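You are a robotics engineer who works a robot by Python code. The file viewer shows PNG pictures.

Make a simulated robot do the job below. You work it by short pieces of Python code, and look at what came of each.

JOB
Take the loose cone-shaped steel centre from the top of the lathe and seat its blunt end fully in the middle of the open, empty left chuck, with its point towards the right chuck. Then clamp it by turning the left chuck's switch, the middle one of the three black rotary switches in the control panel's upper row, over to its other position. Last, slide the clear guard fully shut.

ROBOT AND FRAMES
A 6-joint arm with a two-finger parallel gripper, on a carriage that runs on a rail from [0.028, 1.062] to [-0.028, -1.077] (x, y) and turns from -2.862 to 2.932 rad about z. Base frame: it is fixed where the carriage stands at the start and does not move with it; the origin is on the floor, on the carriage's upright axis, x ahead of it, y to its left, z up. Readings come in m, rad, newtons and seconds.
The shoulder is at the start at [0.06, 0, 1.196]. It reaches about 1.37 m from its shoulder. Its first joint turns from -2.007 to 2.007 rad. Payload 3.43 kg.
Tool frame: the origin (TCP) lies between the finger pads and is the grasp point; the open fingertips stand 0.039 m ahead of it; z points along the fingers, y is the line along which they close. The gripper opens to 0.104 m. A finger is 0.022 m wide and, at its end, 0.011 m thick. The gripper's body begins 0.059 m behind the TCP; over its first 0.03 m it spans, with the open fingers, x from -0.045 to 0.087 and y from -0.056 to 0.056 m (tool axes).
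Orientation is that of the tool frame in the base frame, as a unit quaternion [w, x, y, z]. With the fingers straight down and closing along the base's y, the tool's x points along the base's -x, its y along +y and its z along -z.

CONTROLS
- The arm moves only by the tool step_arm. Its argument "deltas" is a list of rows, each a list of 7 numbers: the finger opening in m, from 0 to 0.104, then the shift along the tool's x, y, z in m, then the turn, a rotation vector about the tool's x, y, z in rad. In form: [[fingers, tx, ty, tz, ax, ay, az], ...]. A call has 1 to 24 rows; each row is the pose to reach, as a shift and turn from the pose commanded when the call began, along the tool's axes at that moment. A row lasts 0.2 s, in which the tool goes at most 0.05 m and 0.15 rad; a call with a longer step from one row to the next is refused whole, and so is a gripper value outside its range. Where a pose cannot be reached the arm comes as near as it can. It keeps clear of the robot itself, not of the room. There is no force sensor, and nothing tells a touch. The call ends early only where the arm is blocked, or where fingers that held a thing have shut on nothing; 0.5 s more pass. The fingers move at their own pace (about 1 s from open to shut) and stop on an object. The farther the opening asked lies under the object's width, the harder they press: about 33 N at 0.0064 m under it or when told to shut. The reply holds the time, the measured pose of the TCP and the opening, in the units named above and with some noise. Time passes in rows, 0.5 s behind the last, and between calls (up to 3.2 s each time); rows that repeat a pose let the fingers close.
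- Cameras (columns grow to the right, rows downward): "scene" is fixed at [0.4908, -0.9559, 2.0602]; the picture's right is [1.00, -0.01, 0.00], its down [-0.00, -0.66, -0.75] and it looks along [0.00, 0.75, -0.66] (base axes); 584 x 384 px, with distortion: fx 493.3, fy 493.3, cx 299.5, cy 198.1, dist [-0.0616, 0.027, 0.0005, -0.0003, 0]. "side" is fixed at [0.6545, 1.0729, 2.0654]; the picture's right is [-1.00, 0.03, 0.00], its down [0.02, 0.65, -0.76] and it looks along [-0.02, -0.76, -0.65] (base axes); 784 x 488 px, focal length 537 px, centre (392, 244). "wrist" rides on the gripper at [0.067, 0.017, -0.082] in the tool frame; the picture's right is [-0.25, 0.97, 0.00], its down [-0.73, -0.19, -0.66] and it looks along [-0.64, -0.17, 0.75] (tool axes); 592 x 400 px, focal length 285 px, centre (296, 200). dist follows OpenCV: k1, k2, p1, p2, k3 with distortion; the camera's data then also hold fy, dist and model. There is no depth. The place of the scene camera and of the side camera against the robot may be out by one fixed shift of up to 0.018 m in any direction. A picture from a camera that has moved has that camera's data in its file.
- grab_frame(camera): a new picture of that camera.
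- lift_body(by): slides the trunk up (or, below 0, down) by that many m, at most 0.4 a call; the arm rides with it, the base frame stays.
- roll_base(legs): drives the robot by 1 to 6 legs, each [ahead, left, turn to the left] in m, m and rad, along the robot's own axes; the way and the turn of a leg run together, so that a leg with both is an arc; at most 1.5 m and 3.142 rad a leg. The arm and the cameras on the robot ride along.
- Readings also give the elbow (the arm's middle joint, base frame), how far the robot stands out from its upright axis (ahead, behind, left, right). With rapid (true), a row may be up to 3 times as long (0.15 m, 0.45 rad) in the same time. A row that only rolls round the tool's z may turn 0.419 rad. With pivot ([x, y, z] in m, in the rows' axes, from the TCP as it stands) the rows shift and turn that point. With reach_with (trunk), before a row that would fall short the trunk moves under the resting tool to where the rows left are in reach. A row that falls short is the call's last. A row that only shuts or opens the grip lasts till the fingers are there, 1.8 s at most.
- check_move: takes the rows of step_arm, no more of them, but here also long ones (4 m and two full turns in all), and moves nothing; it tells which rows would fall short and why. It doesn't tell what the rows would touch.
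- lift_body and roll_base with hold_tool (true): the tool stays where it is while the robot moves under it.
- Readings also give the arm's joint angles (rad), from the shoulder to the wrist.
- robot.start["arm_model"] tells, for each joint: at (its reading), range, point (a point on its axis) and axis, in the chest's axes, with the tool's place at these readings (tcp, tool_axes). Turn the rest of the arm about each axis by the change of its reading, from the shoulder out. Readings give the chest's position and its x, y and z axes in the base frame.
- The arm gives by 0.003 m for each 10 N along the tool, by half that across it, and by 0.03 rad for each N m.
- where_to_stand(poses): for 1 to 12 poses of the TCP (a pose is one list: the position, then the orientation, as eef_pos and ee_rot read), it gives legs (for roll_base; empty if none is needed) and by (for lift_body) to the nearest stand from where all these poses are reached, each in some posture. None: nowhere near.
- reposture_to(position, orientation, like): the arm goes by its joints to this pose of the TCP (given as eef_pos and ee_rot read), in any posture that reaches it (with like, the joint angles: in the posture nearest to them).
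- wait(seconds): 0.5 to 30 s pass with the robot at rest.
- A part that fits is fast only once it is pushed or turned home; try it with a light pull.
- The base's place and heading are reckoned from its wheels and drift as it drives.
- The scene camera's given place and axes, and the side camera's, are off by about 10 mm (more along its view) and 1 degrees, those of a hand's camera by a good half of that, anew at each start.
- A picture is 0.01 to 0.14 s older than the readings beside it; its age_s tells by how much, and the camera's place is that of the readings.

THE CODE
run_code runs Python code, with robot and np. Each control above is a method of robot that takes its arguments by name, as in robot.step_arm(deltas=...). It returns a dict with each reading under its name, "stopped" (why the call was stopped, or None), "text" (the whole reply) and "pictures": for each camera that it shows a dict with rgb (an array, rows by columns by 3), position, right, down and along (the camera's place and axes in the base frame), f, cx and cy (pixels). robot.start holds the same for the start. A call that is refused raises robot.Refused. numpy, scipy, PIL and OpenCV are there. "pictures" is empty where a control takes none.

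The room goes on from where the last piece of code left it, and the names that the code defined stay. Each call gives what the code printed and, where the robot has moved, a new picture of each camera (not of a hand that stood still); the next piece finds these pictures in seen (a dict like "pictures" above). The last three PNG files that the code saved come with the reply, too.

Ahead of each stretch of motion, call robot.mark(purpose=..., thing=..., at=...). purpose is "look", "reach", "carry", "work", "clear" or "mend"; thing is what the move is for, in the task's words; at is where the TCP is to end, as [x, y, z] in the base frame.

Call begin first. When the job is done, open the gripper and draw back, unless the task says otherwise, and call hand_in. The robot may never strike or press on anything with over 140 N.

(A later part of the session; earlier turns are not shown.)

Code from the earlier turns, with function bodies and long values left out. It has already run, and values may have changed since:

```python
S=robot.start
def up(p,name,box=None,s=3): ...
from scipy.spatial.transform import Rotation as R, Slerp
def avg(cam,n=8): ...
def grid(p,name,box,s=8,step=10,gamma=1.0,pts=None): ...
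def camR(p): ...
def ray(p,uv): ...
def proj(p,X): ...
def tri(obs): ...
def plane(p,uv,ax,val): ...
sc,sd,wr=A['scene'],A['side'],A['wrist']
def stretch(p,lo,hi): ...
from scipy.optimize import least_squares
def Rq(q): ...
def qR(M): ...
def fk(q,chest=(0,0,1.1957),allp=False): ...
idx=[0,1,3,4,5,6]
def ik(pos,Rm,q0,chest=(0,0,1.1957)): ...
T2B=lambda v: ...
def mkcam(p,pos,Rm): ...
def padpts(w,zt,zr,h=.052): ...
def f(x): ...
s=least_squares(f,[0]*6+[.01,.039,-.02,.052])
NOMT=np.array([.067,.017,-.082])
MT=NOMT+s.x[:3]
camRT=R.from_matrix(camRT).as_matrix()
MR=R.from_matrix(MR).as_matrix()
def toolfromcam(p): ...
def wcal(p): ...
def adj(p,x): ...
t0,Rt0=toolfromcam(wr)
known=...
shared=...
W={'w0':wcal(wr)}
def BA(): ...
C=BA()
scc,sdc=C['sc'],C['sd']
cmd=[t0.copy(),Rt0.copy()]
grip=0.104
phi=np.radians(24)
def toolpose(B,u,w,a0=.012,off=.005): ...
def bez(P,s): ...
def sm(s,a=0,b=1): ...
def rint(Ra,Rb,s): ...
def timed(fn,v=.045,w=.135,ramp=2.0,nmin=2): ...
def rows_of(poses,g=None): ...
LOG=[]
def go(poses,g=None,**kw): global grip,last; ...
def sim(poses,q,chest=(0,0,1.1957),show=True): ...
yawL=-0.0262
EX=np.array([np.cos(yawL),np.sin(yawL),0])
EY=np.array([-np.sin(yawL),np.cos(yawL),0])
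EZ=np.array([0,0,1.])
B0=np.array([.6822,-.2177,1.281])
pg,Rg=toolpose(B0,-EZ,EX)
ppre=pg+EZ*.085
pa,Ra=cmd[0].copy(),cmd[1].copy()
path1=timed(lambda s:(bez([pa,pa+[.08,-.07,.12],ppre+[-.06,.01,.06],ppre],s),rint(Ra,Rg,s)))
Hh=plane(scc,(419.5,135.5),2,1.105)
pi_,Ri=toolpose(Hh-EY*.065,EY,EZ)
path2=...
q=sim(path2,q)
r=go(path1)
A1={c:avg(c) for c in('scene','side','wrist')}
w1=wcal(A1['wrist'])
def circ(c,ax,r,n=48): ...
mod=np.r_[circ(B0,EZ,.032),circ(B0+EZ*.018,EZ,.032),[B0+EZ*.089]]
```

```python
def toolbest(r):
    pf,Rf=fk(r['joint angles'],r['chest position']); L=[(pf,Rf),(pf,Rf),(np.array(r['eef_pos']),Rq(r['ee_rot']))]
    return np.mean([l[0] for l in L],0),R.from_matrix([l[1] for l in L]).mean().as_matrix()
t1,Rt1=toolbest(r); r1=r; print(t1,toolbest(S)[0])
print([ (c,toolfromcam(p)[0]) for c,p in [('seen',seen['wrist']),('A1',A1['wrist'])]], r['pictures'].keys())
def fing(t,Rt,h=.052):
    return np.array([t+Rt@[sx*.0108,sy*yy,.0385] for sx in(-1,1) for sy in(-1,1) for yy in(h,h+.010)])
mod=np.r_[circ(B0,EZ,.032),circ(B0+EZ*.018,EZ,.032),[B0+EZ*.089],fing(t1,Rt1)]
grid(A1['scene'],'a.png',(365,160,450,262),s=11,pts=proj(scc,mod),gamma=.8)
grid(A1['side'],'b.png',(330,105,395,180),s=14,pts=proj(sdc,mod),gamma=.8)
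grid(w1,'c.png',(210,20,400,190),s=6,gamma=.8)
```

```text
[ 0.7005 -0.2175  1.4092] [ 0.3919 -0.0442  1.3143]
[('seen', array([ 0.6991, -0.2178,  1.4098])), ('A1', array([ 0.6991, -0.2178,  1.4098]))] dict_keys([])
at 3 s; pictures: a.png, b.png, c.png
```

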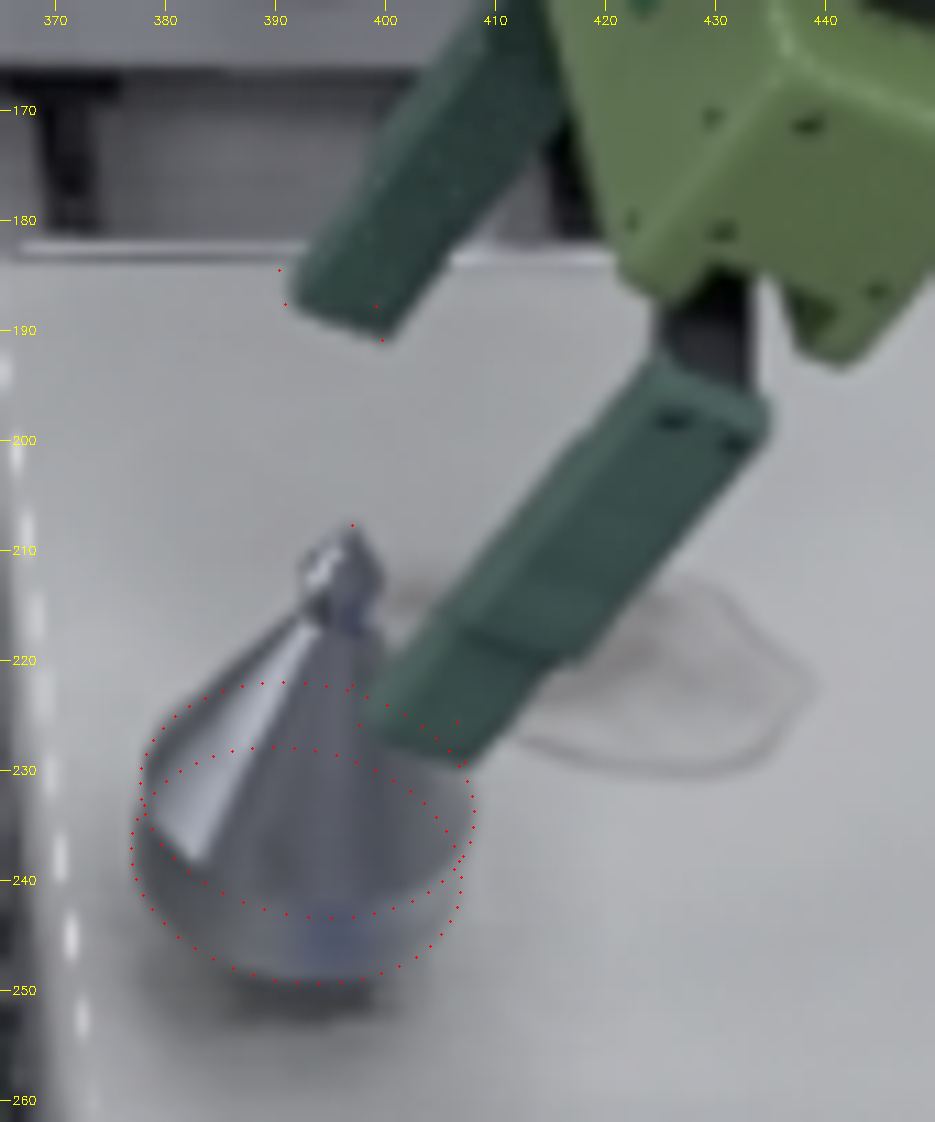

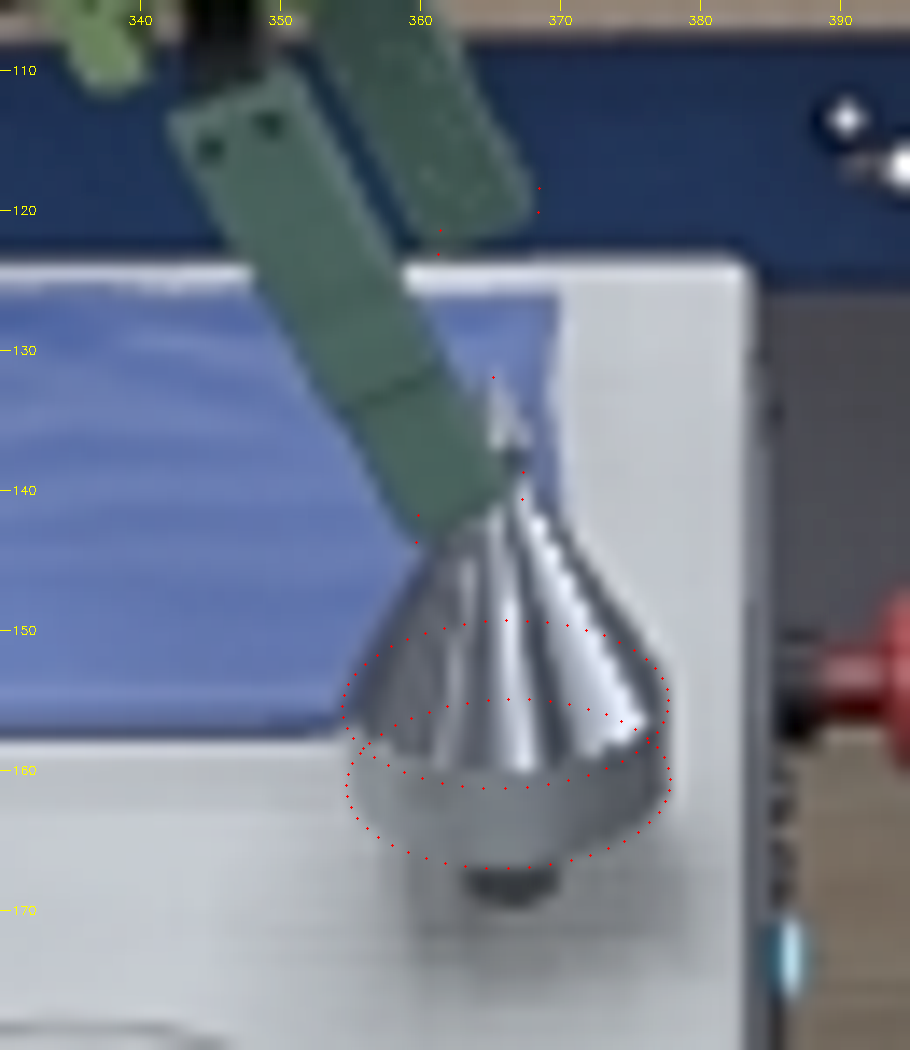

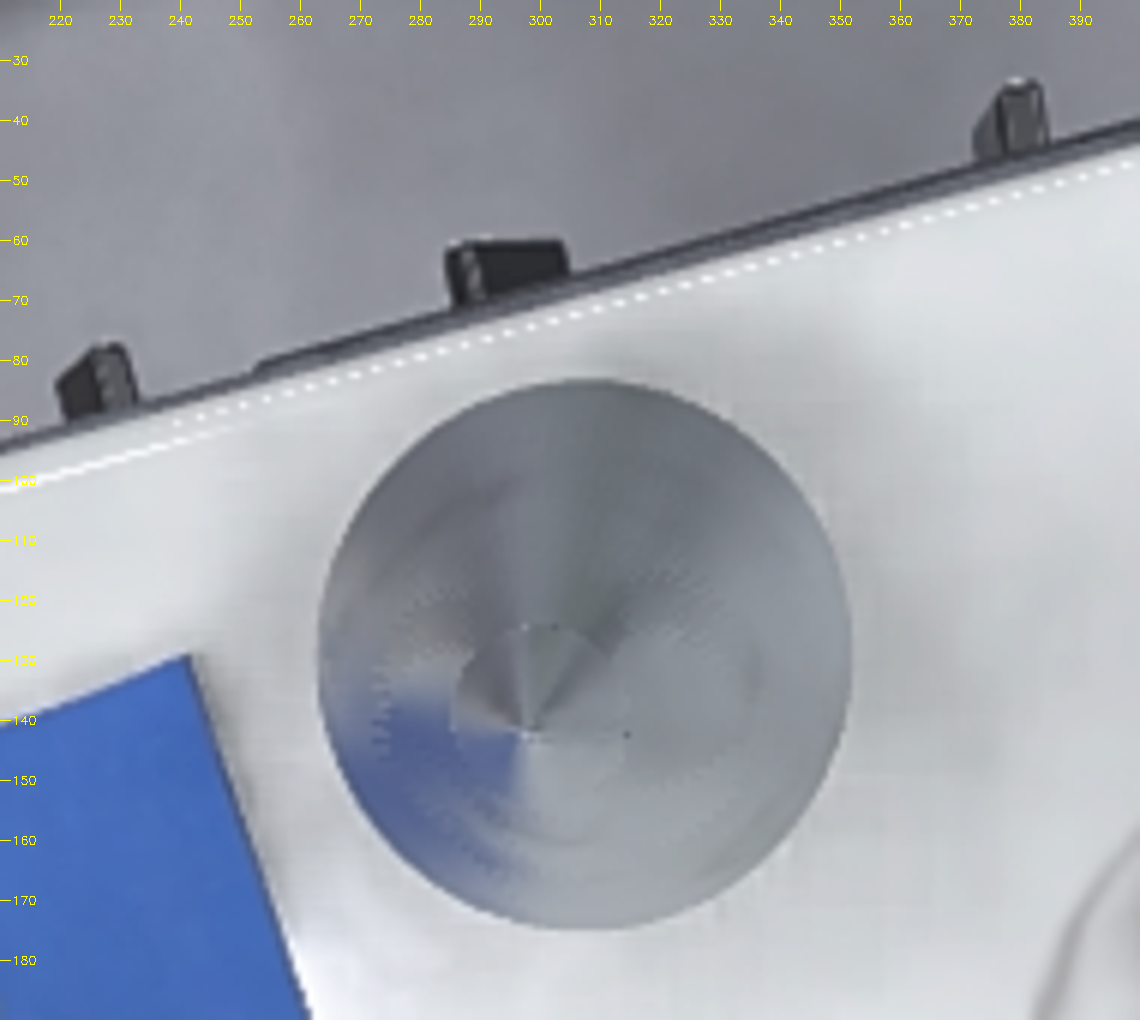

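```python
from scipy.ndimage import map_coordinates, gaussian_filter
def wcam(p,t,Rt): return mkcam(p,t+Rt@MT,Rt@MR)
def edges(p,uv,nrm,half=5,sign=0,sig=.6):
    g=gaussian_filter(p['rgbf'],(sig,sig,0)); out=[];st=[]
    d=np.arange(-half,half+.01,.1)
    for a,n in zip(uv,nrm):
        P=a+np.outer(d,n); v=np.array([map_coordinates(g[...,c],[P[:,1]-.5,P[:,0]-.5],order=3,mode='nearest') for c in range(3)])
        gr=np.gradient(v,axis=1)*10; m=np.linalg.norm(gr,axis=0) if sign==0 else sign*gr.sum(0)
        i=np.argmax(m); out.append(P[i]); st.append(m[i])
    return np.array(out),np.array(st)
w1=wcam(A1['wrist'],t1,Rt1)
tt=np.linspace(0,2*np.pi,48,endpoint=False); N=np.c_[np.cos(tt),np.sin(tt)]
E1,st=edges(w1,np.array([307.5,129])+45*N,N,sign=1)
for zt in(1.299,1.303,1.307):
    X=np.array([ (lambda o,d:o+d*(zt-o[2])/d[2])(*ray(w1,e)) for e in E1])
    s_=least_squares(lambda x:np.linalg.norm(X[:,:2]-x[:2],axis=1)-x[2],[.68,-.218,.032]); print(zt,s_.x,np.std(s_.fun))
print('tip',plane(w1,(298,142),2,1.37))
print('cloth',tri([(w1,(241.7,129)),(scc,(388.3,265.5)),(sdc,(370,157.5))]),tri([(w1,(66,180)),(scc,(403.3,344)),(sdc,(370,126))]),tri([(w1,(296.5,305.7)),(scc,(477,264.5)),(sdc,(307,157.5))]))
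print('tip',tri([(w1,(298,142)),(scc,(397,207.5)),(sdc,(365.4,132))]))
print('stub',plane(sdc,(366.4,169.8),1,-.2177+.009),plane(sdc,(363,168),1,-.2177),plane(sdc,(369.9,168),1,-.2177))
```

```text
1.299 [ 0.6809 -0.2178  0.0324] 7.705197672049408e-05
1.303 [ 0.6807 -0.2175  0.0318] 7.559559731993842e-05
1.307 [ 0.6805 -0.2171  0.0312] 7.413921791935822e-05
tip [ 0.6811 -0.2175  1.37  ]
cloth (array([ 0.6693, -0.2751,  1.2584]), [array([2.1, 3.2]), array([0. , 0.3]), array([ 1. , -0.3])]) (array([ 0.6702, -0.4628,  1.2601]), [array([1.6, 2.2]), array([-0.5,  0.1]), array([ 0.5, -0.2])]) (array([ 0.8538, -0.2762,  1.2605]), [array([-0.2,  1.3]), array([-0.9,  0.1]), array([-0.3,  0.1])])
tip (array([ 0.6817, -0.2174,  1.3702]), [array([0.5, 1.2]), array([-0.3,  0.1]), array([ 0. , -0.1])])
stub [ 0.6827 -0.2087  1.2578] [ 0.6922 -0.2177  1.2583] [ 0.6729 -0.2177  1.2579]
at 3 s; pictures: none, as the robot has not moved
```

```python
cmd[0]=np.array([.7007,-.2175,1.4091]); cmd[1]=rint(cmd[1],Rt1,.5)
B0=np.array([.6810,-.2175,1.281])
pg,Rg=toolpose(B0,-EZ,EX,a0=.0125,off=.005)
pa,Ra=cmd[0].copy(),cmd[1].copy()
P=timed(lambda s:(pa+(pg-pa)*s,rint(Ra,Rg,s)),v=.028)
r=go(P,np.linspace(.104,.08,len(P)+1)[1:]); r2=r
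def fitrim(w,c0,ax,rad=.032,sign=0,half=5,keep=None):
    uv=proj(w,circ(c0,ax,rad,72)); N=uv-uv.mean(0); N/=np.linalg.norm(N,axis=1)[:,None]
    E,st=edges(w,uv,N,sign=sign,half=half)
    if keep is not None: m=keep(E,st); E=E[m]
    D=np.array([ray(w,e)[1] for e in E]); o=w['position']
    def f(c):
        X=o+D*(((c-o)@ax)/(D@ax))[:,None]; return (np.linalg.norm(X-c,axis=1)-rad)/1e-4
    s=least_squares(f,c0,loss='cauchy',x_scale=1e-3); return s.x,E,s.fun
A2={c:avg(c) for c in('scene','side','wrist')}
t2,Rt2=toolbest(r); w2=wcam(A2['wrist'],t2,Rt2)
c2,E2,res=fitrim(w2,B0+EZ*.021,EZ,sign=1); print(t2,c2,(abs(res)<2).sum(),'in tool',Rt2.T@(c2-t2),'want',Rg.T@(B0+EZ*.021-pg))
grid(w2,'a.png',(180,30,450,250),s=5,pts=E2)
grid(A2['scene'],'b.png',(365,180,450,272),s=10,gamma=.8)
grid(A2['side'],'c.png',(330,115,395,185),s=12,gamma=.8)
```

```text
t: 4.3
eef_pos: [0.7013, -0.2183, 1.3228]
ee_rot: [-0.211, 0.014, 0.977, 0.002]
width: 0.0797
joint angles: [0.291, 0.51, 0.0, 1.749, -0.113, 1.295, -0.209]
elbow: [0.4219, -0.1094, 1.7782]
joints allow a turn about the tool's z of: [3.142, -2.793]
trunk travel left (down, up): [-0.811, 0.179]
robot x, y, heading: [-0.0022, -0.0018, 0.002]
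stands out: [0.856, 0.264, 1.296, 1.311]
chest position: [0.0005, -0.0003, 1.1957]
chest axes: [[1.0, 0.0, 0.0001], [0.0, 1.0, 0.0], [-0.0001, 0.0, 1.0]]
cmd [ 0.7012 -0.218   1.3244] [-0.2079  0.0128  0.9781  0.0027] stopped None
[ 0.702  -0.2173  1.3231] [ 0.6813 -0.218   1.302 ] 69 in tool [ 0.0102 -0.0013  0.0278] want [ 0.0094 -0.      0.0287]
at 4 s; pictures: scene, wrist, side, a.png, b.png, c.png
```

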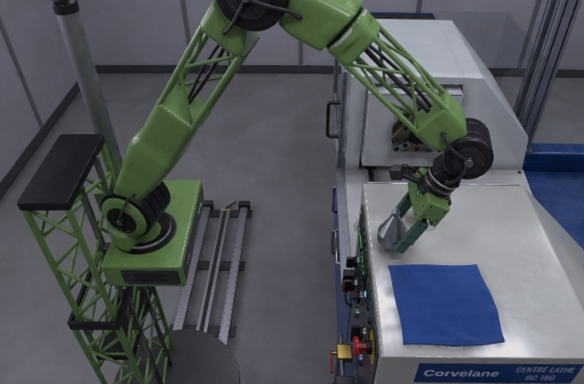

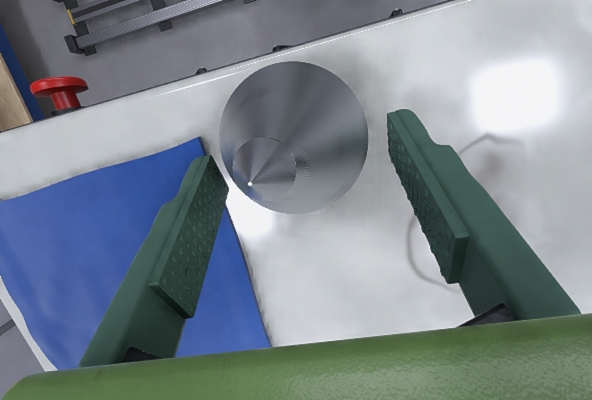

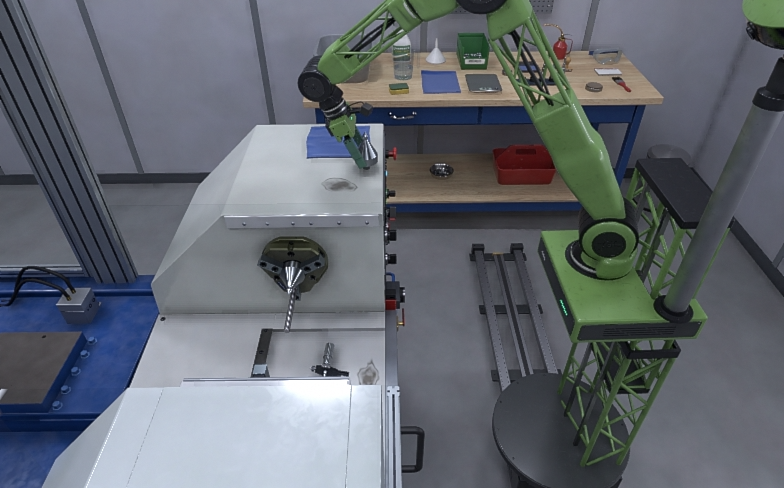

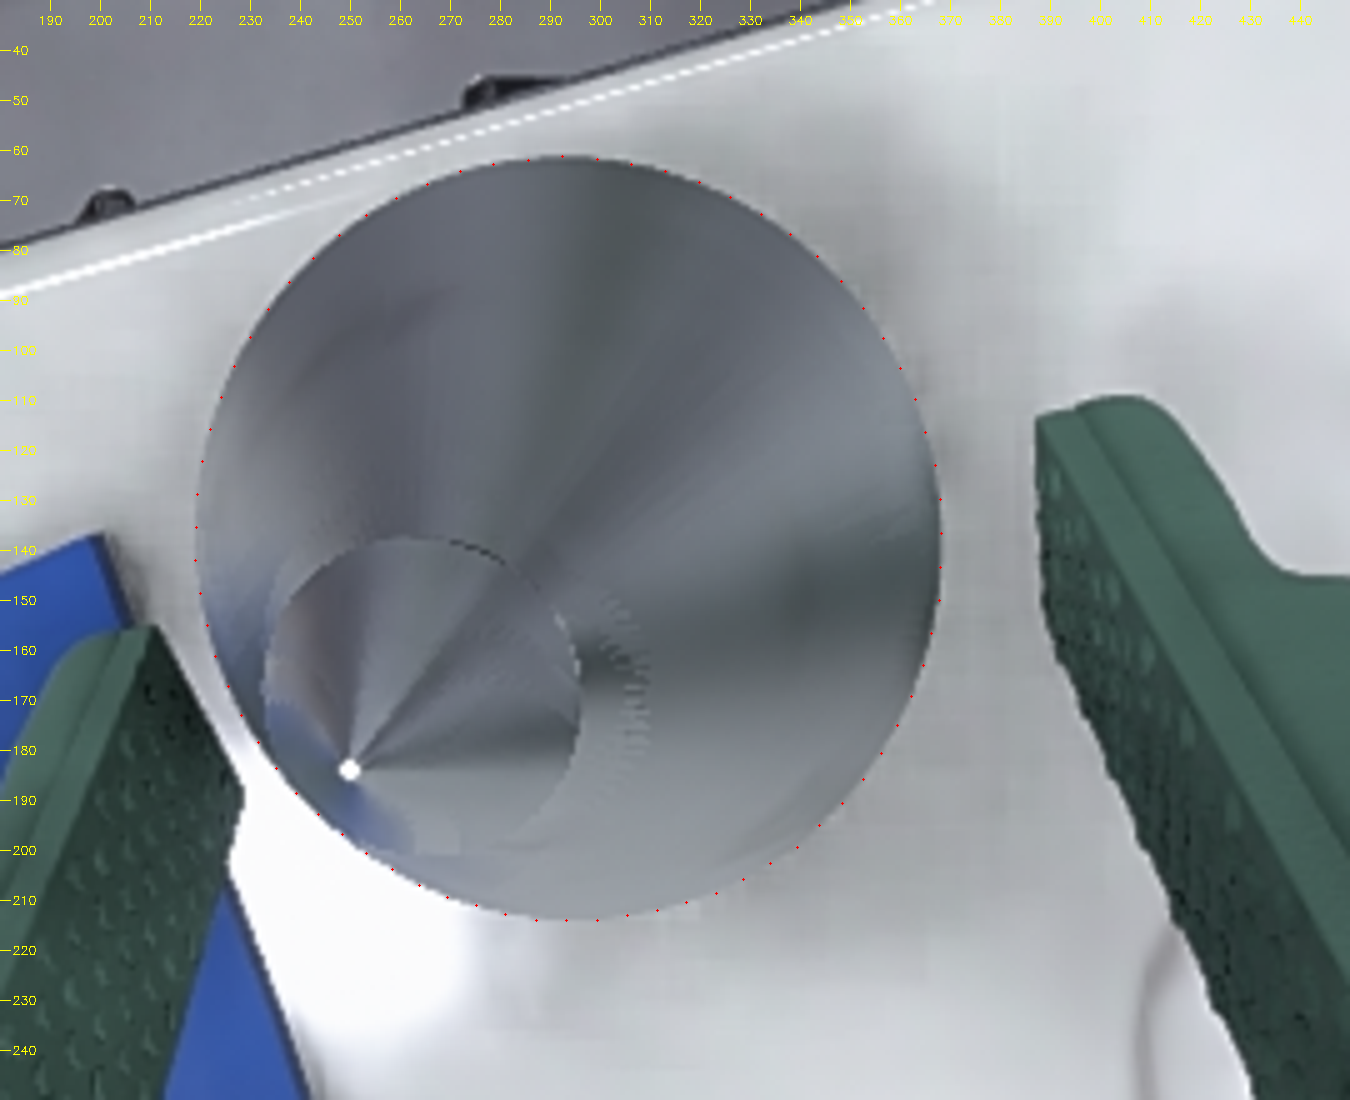

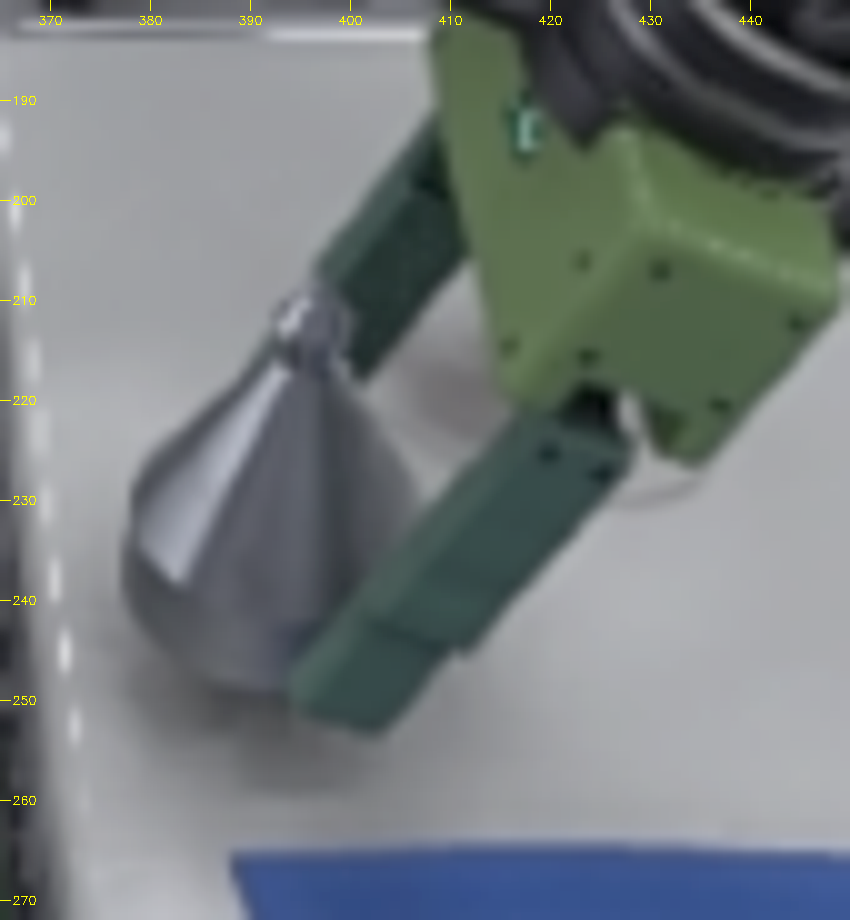

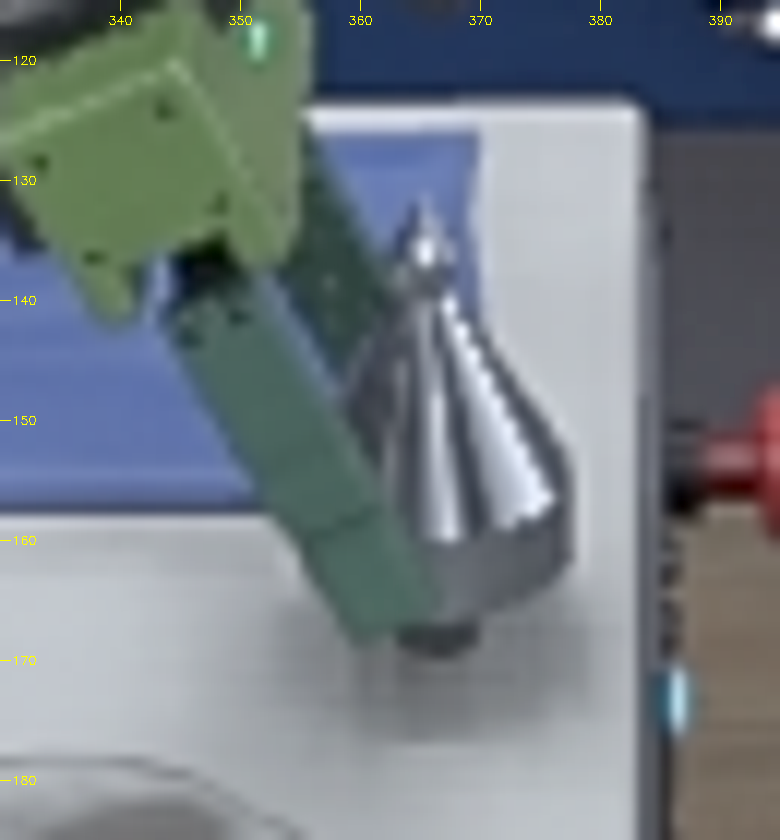

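```python
pn=cmd[0]+cmd[1]@np.array([.0008,-.0012,-.0008]); Rn=cmd[1].copy()
r=go([(pn,Rn)]*2,[.069,0.0]); r3=r
A3={c:avg(c) for c in('wrist',)}
t3,Rt3=toolbest(r); w3=wcam(A3['wrist'],t3,Rt3)
c3,E3,res=fitrim(w3,t3+Rt3@[.0094,0,.0287],EZ,sign=1); print(t3,c3,(abs(res)<2).sum(),'in tool',Rt3.T@(c3-t3))
grid(w3,'a.png',(180,30,450,250),s=5,pts=E3)
```

```text
t: 5.3
eef_pos: [0.7014, -0.2176, 1.3258]
ee_rot: [-0.206, 0.015, 0.979, 0.0]
width: 0.0639
joint angles: [0.293, 0.506, 0.0, 1.751, -0.117, 1.288, -0.208]
elbow: [0.4167, -0.1088, 1.7749]
joints allow a turn about the tool's z of: [3.142, -2.793]
trunk travel left (down, up): [-0.811, 0.179]
robot x, y, heading: [-0.0022, -0.0018, 0.002]
stands out: [0.854, 0.264, 1.296, 1.311]
chest position: [0.0005, -0.0003, 1.1957]
chest axes: [[1.0, 0.0, 0.0001], [0.0, 1.0, 0.0], [-0.0001, 0.0, 1.0]]
cmd [ 0.7008 -0.2192  1.3255] [-0.2079  0.0128  0.9781  0.0027] stopped None
[ 0.7016 -0.2184  1.3252] [ 0.6817 -0.2183  1.3028] 59 in tool [ 0.0092 -0.0003  0.0286]
at 5 s; pictures: scene, wrist, side, a.png
```

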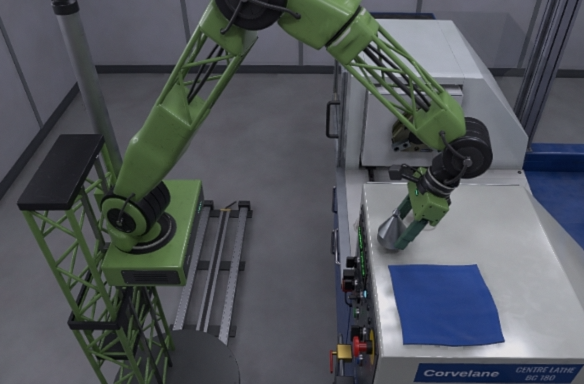

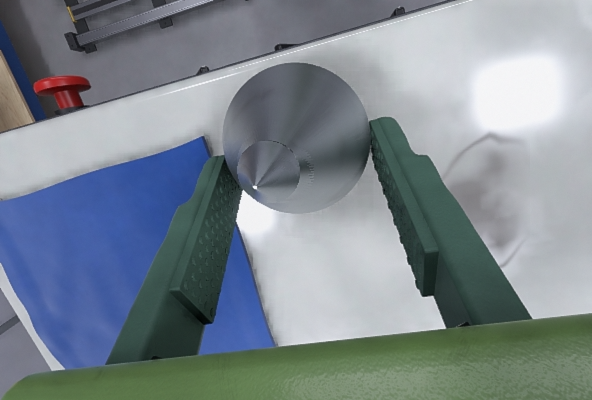

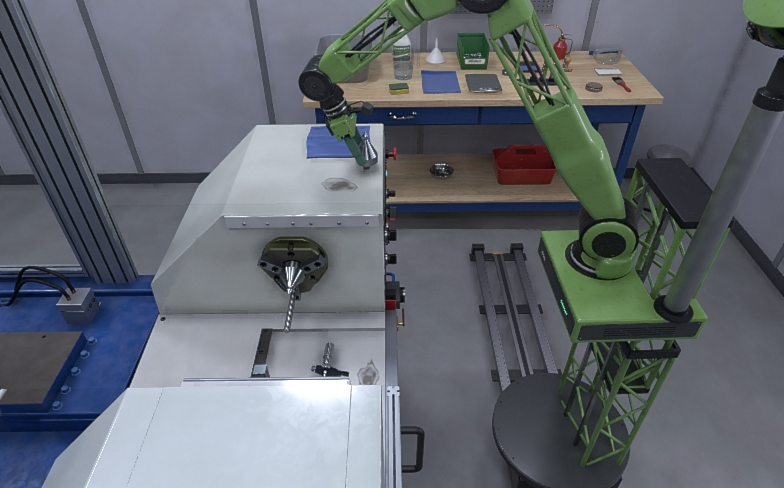

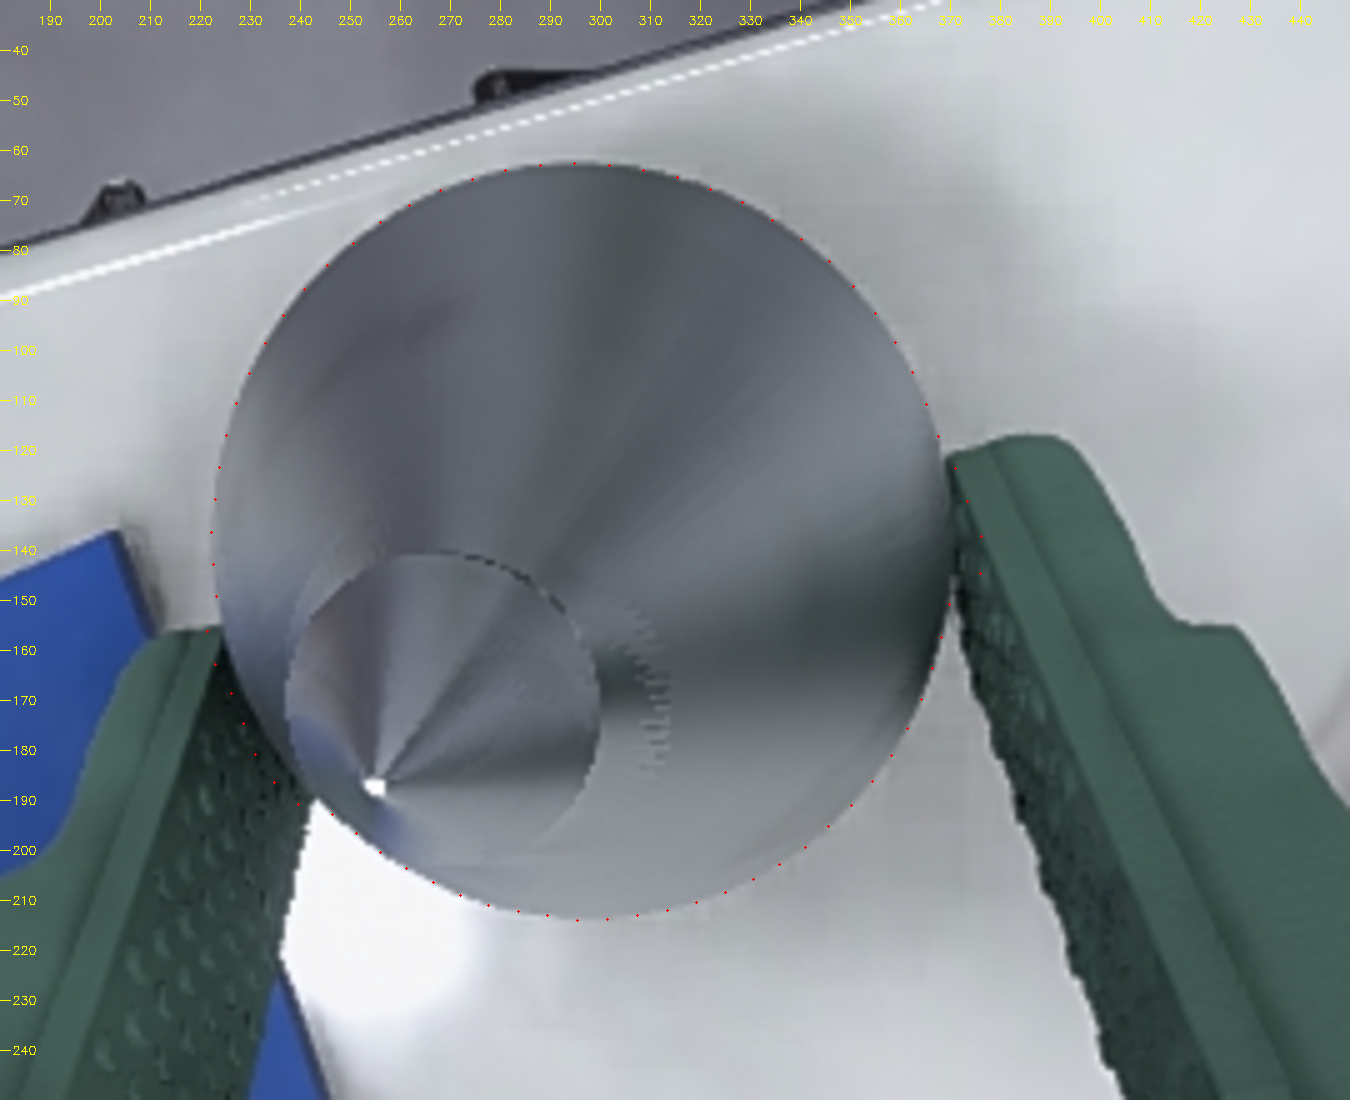

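```python
Hh=np.array([.8905,.436,1.104])
pi_,Ri=toolpose(Hh-EY*.062,EY,EZ,a0=.0125)
pa,Ra=cmd[0].copy(),cmd[1].copy()
ctrl=[pa,pa+[0,0,.17],pa+[.05,.15,.14],pi_+[-.05,-.08,.33],pi_+[-.03,-.01,.2],pi_]
def carry(s,Ra=Ra,ctrl=ctrl): return bez(ctrl,s),rint(Ra,Ri,sm(s,.05,.85))
robot.mark(purpose='carry',thing='cone-shaped steel centre to the left chuck',at=[float(v) for v in toolpose(Hh,EY,EZ,a0=.0125)[0]])
for s_ in np.arange(0,1.01,.05):
    p,Rm=carry(s_); u=Rm@[-np.sin(phi),0,np.cos(phi)]; c=p+Rm@[.0092,0,.0286]; print(round(s_,2),p,'collar',c,'stub end',c+u*.045,'cam',p+Rm@[.08,.017,-.082])
P=timed(lambda s:carry(.33*s),v=.035,w=.12,ramp=2.5)
r=go(P); r4=r
A4={c:avg(c,4) for c in('wrist','scene','side')}
grid(A4['wrist'],'a.png',(180,30,450,250),s=4,pts=E3)
```

```text
0.0 [ 0.7008 -0.2192  1.3255] collar [ 0.6808 -0.2187  1.3031] stub end [ 0.6808 -0.2187  1.2581] cam [ 0.6615 -0.2012  1.4329]
0.05 [ 0.702  -0.2155  1.3632] collar [ 0.682  -0.2149  1.3408] stub end [ 0.682  -0.2149  1.2958] cam [ 0.6628 -0.1974  1.4707]
0.1 [ 0.7056 -0.2042  1.3925] collar [ 0.6859 -0.2037  1.3698] stub end [ 0.6865 -0.2031  1.3248] cam [ 0.6646 -0.1882  1.4996]
0.15 [ 0.7114 -0.1858  1.4145] collar [ 0.6926 -0.1852  1.3911] stub end [ 0.6949 -0.1828  1.3462] cam [ 0.6657 -0.1754  1.5204]
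0.2 [ 0.7191 -0.1608  1.4303] collar [ 0.7017 -0.1598  1.4058] stub end [ 0.7065 -0.1547  1.3614] cam [ 0.6667 -0.1594  1.5335]
0.25 [ 0.7285 -0.1299  1.4407] collar [ 0.713  -0.1283  1.415 ] stub end [ 0.7208 -0.1194  1.3716] cam [ 0.6684 -0.1405  1.5391]
0.3 [ 0.7393 -0.0941  1.4464] collar [ 0.726  -0.0915  1.4196] stub end [ 0.7368 -0.0779  1.3781] cam [ 0.6719 -0.1189  1.5373]
0.35 [ 0.7511 -0.0544  1.4479] collar [ 0.7403 -0.0503  1.4201] stub end [ 0.7536 -0.0315  1.3815] cam [ 0.678  -0.095   1.5281]
0.4 [ 0.7636 -0.012   1.4454] collar [ 0.7555 -0.006   1.4172] stub end [0.7705 0.0183 1.3824] cam [ 0.6876 -0.0686  1.5121]
0.45 [0.7765 0.0319 1.4393] collar [0.7709 0.0403 1.411 ] stub end [0.7866 0.0699 1.381 ] cam [ 0.701  -0.0397  1.4901]
0.5 [0.7896 0.076  1.4295] collar [0.7861 0.087  1.4018] stub end [0.8014 0.1213 1.3771] cam [ 0.718  -0.0085  1.4632]
0.55 [0.8024 0.1193 1.4162] collar [0.8006 0.1328 1.3895] stub end [0.8145 0.1711 1.3703] cam [0.7378 0.0246 1.4327]
0.6 [0.8149 0.1604 1.3993] collar [0.8143 0.1765 1.3739] stub end [0.8258 0.2177 1.3601] cam [0.7594 0.0587 1.3997]
0.65 [0.8266 0.1985 1.3787] collar [0.8268 0.2167 1.3548] stub end [0.8355 0.2599 1.3457] cam [0.7813 0.0927 1.3651]
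0.7 [0.8376 0.2325 1.3543] collar [0.8382 0.2525 1.3319] stub end [0.844  0.2968 1.3266] cam [0.8021 0.1251 1.3294]
0.75 [0.8477 0.2619 1.326 ] collar [0.8484 0.2832 1.3048] stub end [0.8518 0.328  1.3024] cam [0.8204 0.1543 1.2929]
0.8 [0.8569 0.286  1.2937] collar [0.8576 0.3081 1.2733] stub end [0.8593 0.3531 1.2727] cam [0.8351 0.1788 1.2556]
0.85 [0.8653 0.3047 1.2573] collar [0.8659 0.3271 1.2372] stub end [0.8671 0.3721 1.2372] cam [0.8455 0.1977 1.2176]
0.9 [0.8731 0.318  1.2169] collar [0.8736 0.3404 1.1968] stub end [0.8748 0.3854 1.1968] cam [0.8532 0.2111 1.1771]
0.95 [0.8804 0.3264 1.1724] collar [0.881  0.3488 1.1524] stub end [0.8822 0.3938 1.1524] cam [0.8606 0.2194 1.1327]
1.0 [0.8877 0.3306 1.1243] collar [0.8883 0.353  1.1042] stub end [0.8895 0.398  1.1042] cam [0.8679 0.2237 1.0845]
t: 7.8
eef_pos: [0.7478, -0.0705, 1.4484]
ee_rot: [-0.031, -0.185, 0.974, 0.129]
width: 0.0639
joint angles: [0.171, 0.367, 0.0, 1.677, 0.232, 1.258, -0.637]
elbow: [0.3449, -0.0462, 1.8256]
joints allow a turn about the tool's z of: [3.491, -2.269]
trunk travel left (down, up): [-0.811, 0.179]
robot x, y, heading: [-0.0022, -0.0018, 0.002]
stands out: [0.834, 0.263, 1.296, 1.311]
chest position: [0.0008, -0.0003, 1.1957]
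chest axes: [[1.0, 0.0, -0.0002], [0.0, 1.0, 0.0], [0.0002, 0.0, 1.0]]
cmd [ 0.7462 -0.0707  1.4478] [-0.033  -0.1864  0.9733  0.1298] stopped None
at 8 s; pictures: scene, wrist, side, a.png
```

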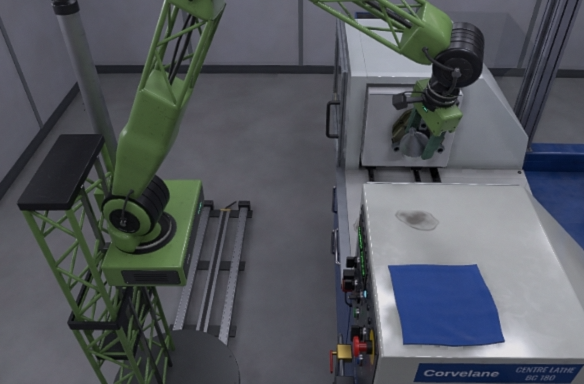

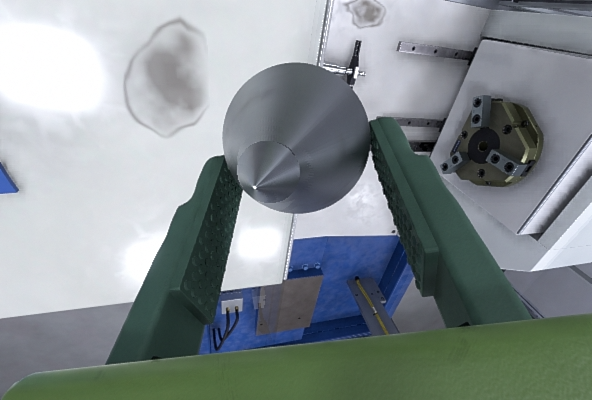

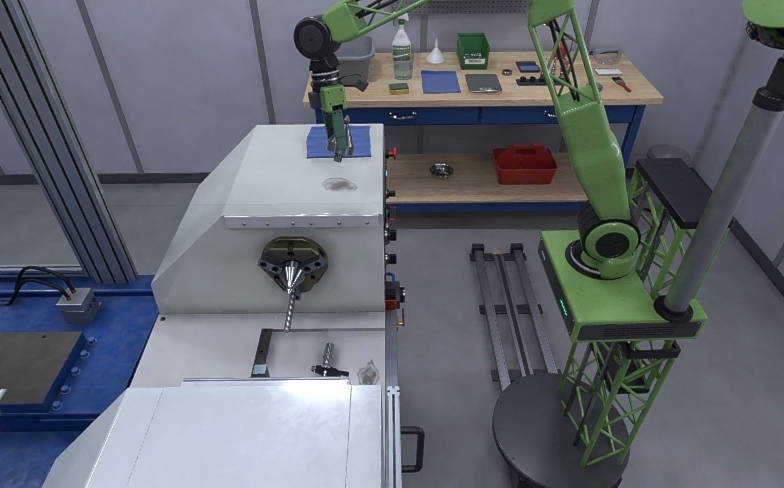

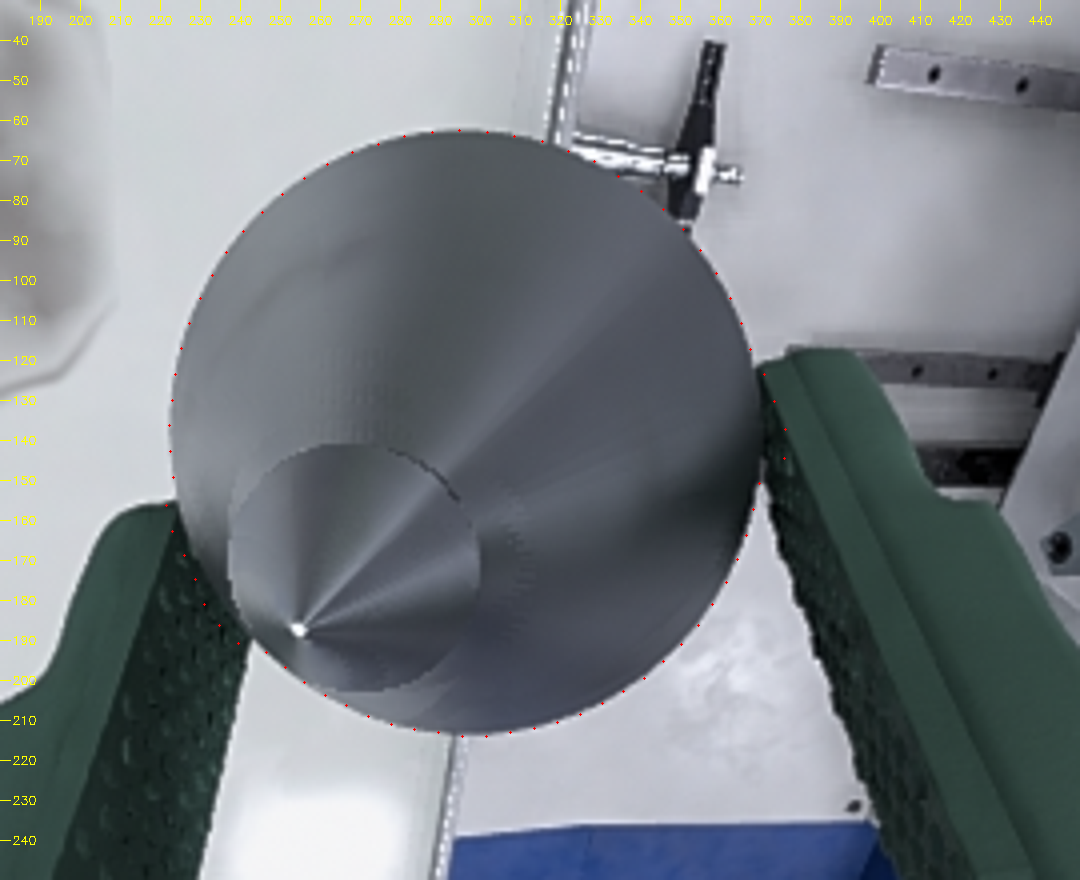

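```python
t4,Rt4=toolbest(r4); w4=wcam(A4['wrist'],t4,Rt4)
print('hole',tri([(w4,(482.5,146)),(scc,(419.5,135.5))]))
print('post',tri([(w4,(358.5,41)),(sdc,(348,373.5))]),tri([(w4,(356,72)),(sdc,(325,372))]))
grid(w4,'a.png',(425,80,560,200),s=8,gamma=.6)
grid(A4['side'],'b.png',(310,100,370,175),s=13,gamma=.8)
```

```text
hole (array([0.8848, 0.4197, 1.1141]), [array([0.1, 0.6]), array([-0.3,  0.2])])
post (array([0.7403, 0.2077, 0.8963]), [array([-0.1,  0.7]), array([ 0.5, -0. ])]) (array([0.7992, 0.2105, 0.9091]), [array([-0.1,  0.6]), array([0.5, 0. ])])
at 8 s; pictures: a.png, b.png
```

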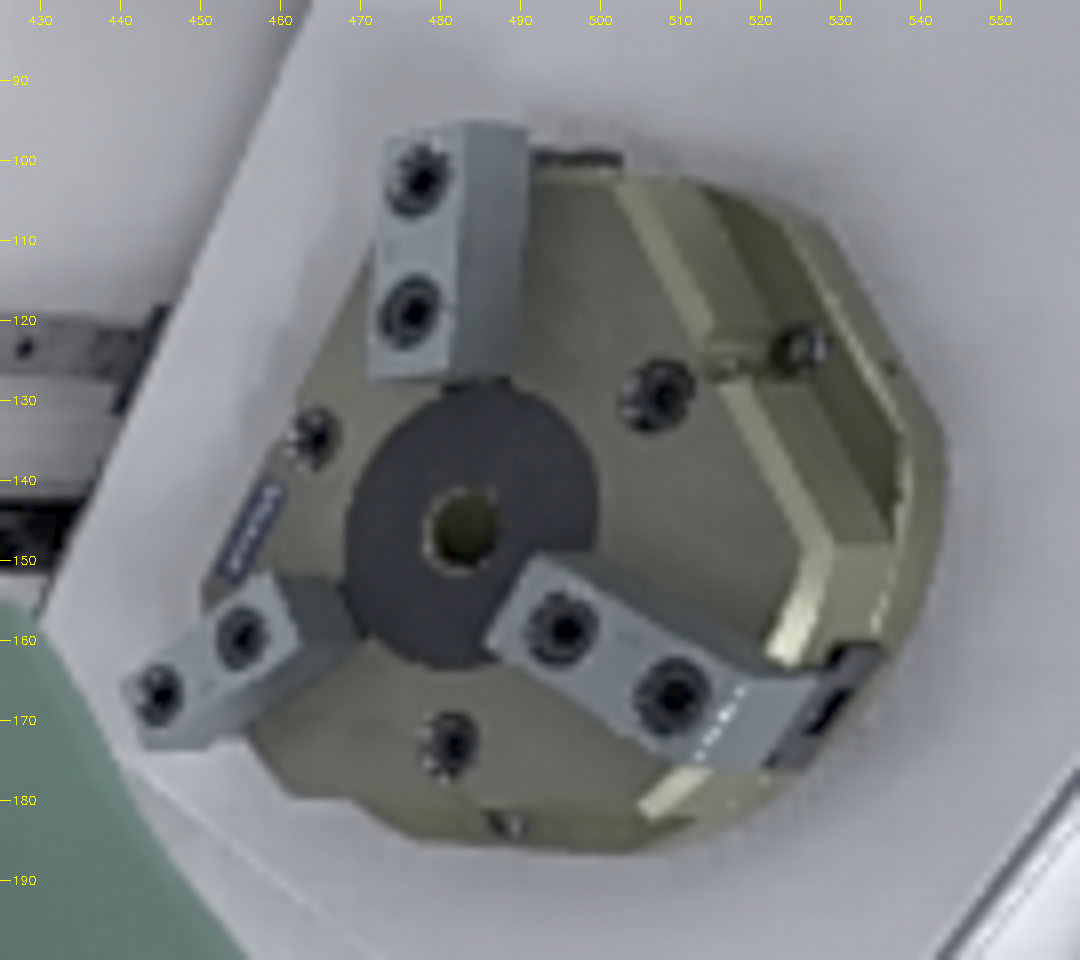

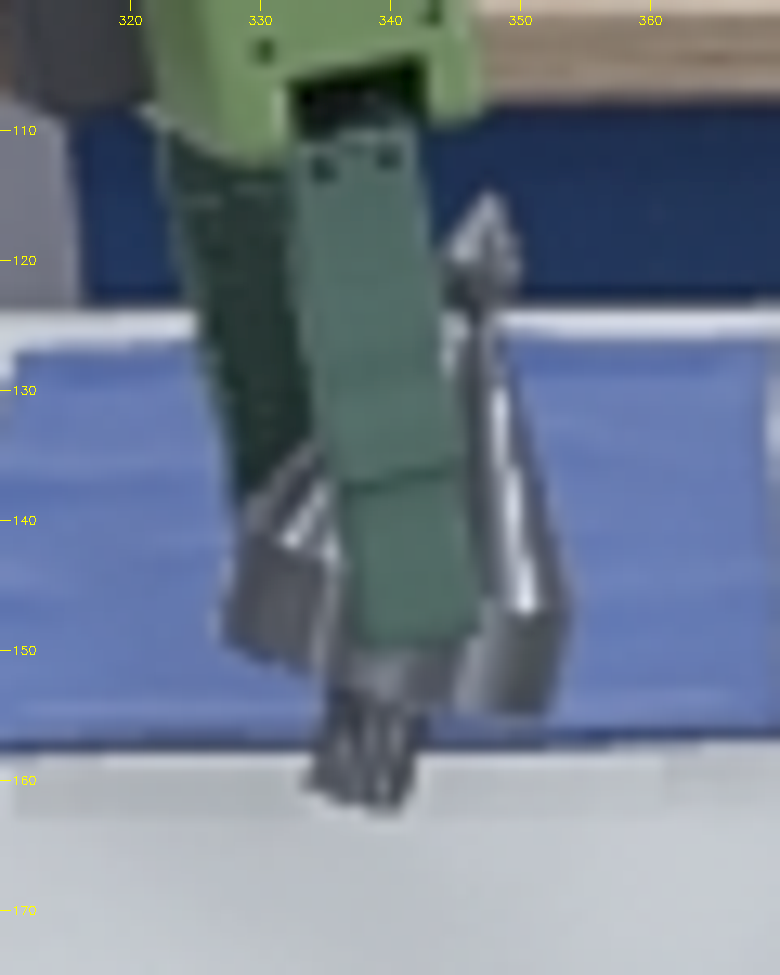

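```python
def chuckpts(H,rb,r1,r2,h,rot=0,Rm=np.eye(3)):
    def P(r,a,hh): a=np.radians(a)+rot; return H+Rm@(EX*r*np.cos(a)+EZ*r*np.sin(a)-EY*hh)
    return dict(hole=np.array(H),b1=P(rb,150,0),b2=P(rb,30,0),b3=P(rb,270,0),t1=P(r1,90,h),t2=P(r2,90,h),l1=P(r1,210,h),l2=P(r2,210,h),r1=P(r1,330,h),r2=P(r2,330,h))
osc=dict(hole=(419.5,135.5),b1=(406.5,127.7),b2=(435,129),b3=(416.3,149),t1=(423.5,125.6),t2=(425,117),l1=(405.4,145.3),l2=(396.4,148.8),r1=(432.7,146),r2=(440.3,150.2))
ow4=dict(hole=(482.8,146.2),b1=(507.1,129.4),b2=(481.1,173.1),b3=(464.2,134.8),t1=(495.1,158.6),t2=(508.9,166.9),l1=(476.2,118.9),l2=(477.3,102.4),r1=(455.1,159.6),r2=(444.7,166.8))
def f(x):
    M=chuckpts(x[:3],*x[3:8]); return np.concatenate([(proj(c,M[k])[0]+dd-uv)/.3 for c,o,dd in((scc,osc,x[8:10]),(w4,ow4,0)) for k,uv in o.items()]+[x[8:10]/1.])
s_=least_squares(f,np.r_[Hh,.057,.055,.088,.022,0,0,0]);print(s_.x,np.sqrt(np.diag(np.linalg.inv(s_.jac.T@s_.jac))),s_.cost)
print(tri([(w4,(482.5,38)),(scc,(362.2,166))]))
```

```text
[ 0.8894  0.4355  1.1015  0.0559  0.054   0.0864  0.0225 -0.0261  0.2792 -0.852 ] [0.0021 0.0056 0.0045 0.0006 0.0006 0.0008 0.0005 0.0027 0.1605 0.207 ] 4.000743844376789
(array([0.7082, 0.4644, 0.9549]), [array([-1. ,  0.8]), array([-0.4, -0.3])])
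at 8 s; pictures: none, as the robot has not moved
```

```python
P=timed(lambda s:(carry(.33+.60*s)[0]+s*np.array([0,-.003,-.003]),carry(.33+.60*s)[1]),v=.042,w=.13,ramp=2.5); print(len(P))
r=go(P); r5=r
A5={c:avg(c,8) for c in('wrist','scene','side')}
t5,Rt5=toolbest(r5); w5=wcam(A5['wrist'],t5,Rt5); print(t5)
M=chuckpts(s_.x[:3],*s_.x[3:8]); CH=s_.x[:8].copy()
grid(w5,'a.png',(130,0,480,260),s=5,pts=np.r_[E3,proj(w5,list(M.values()))],gamma=.7)
```

```text
18
t: 11.9
eef_pos: [0.879, 0.3214, 1.1859]
ee_rot: [0.385, -0.588, 0.602, 0.379]
width: 0.0639
joint angles: [-0.154, 0.813, 0.0, 1.751, 1.468, 1.119, -2.499]
elbow: [0.5874, 0.0841, 1.6374]
joints allow a turn about the tool's z of: [5.411, -0.349]
trunk travel left (down, up): [-0.811, 0.179]
robot x, y, heading: [-0.0022, -0.0018, 0.002]
stands out: [0.942, 0.263, 1.296, 1.311]
chest position: [0.0009, -0.0001, 1.1957]
chest axes: [[1.0, 0.0, -0.0003], [0.0, 1.0, -0.0002], [0.0003, 0.0002, 1.0]]
cmd [0.8775 0.3206 1.1877] [ 0.3901 -0.5852  0.6007  0.38  ] stopped None
[0.8789 0.3213 1.1865]
at 12 s; pictures: scene, wrist, side, a.png
```

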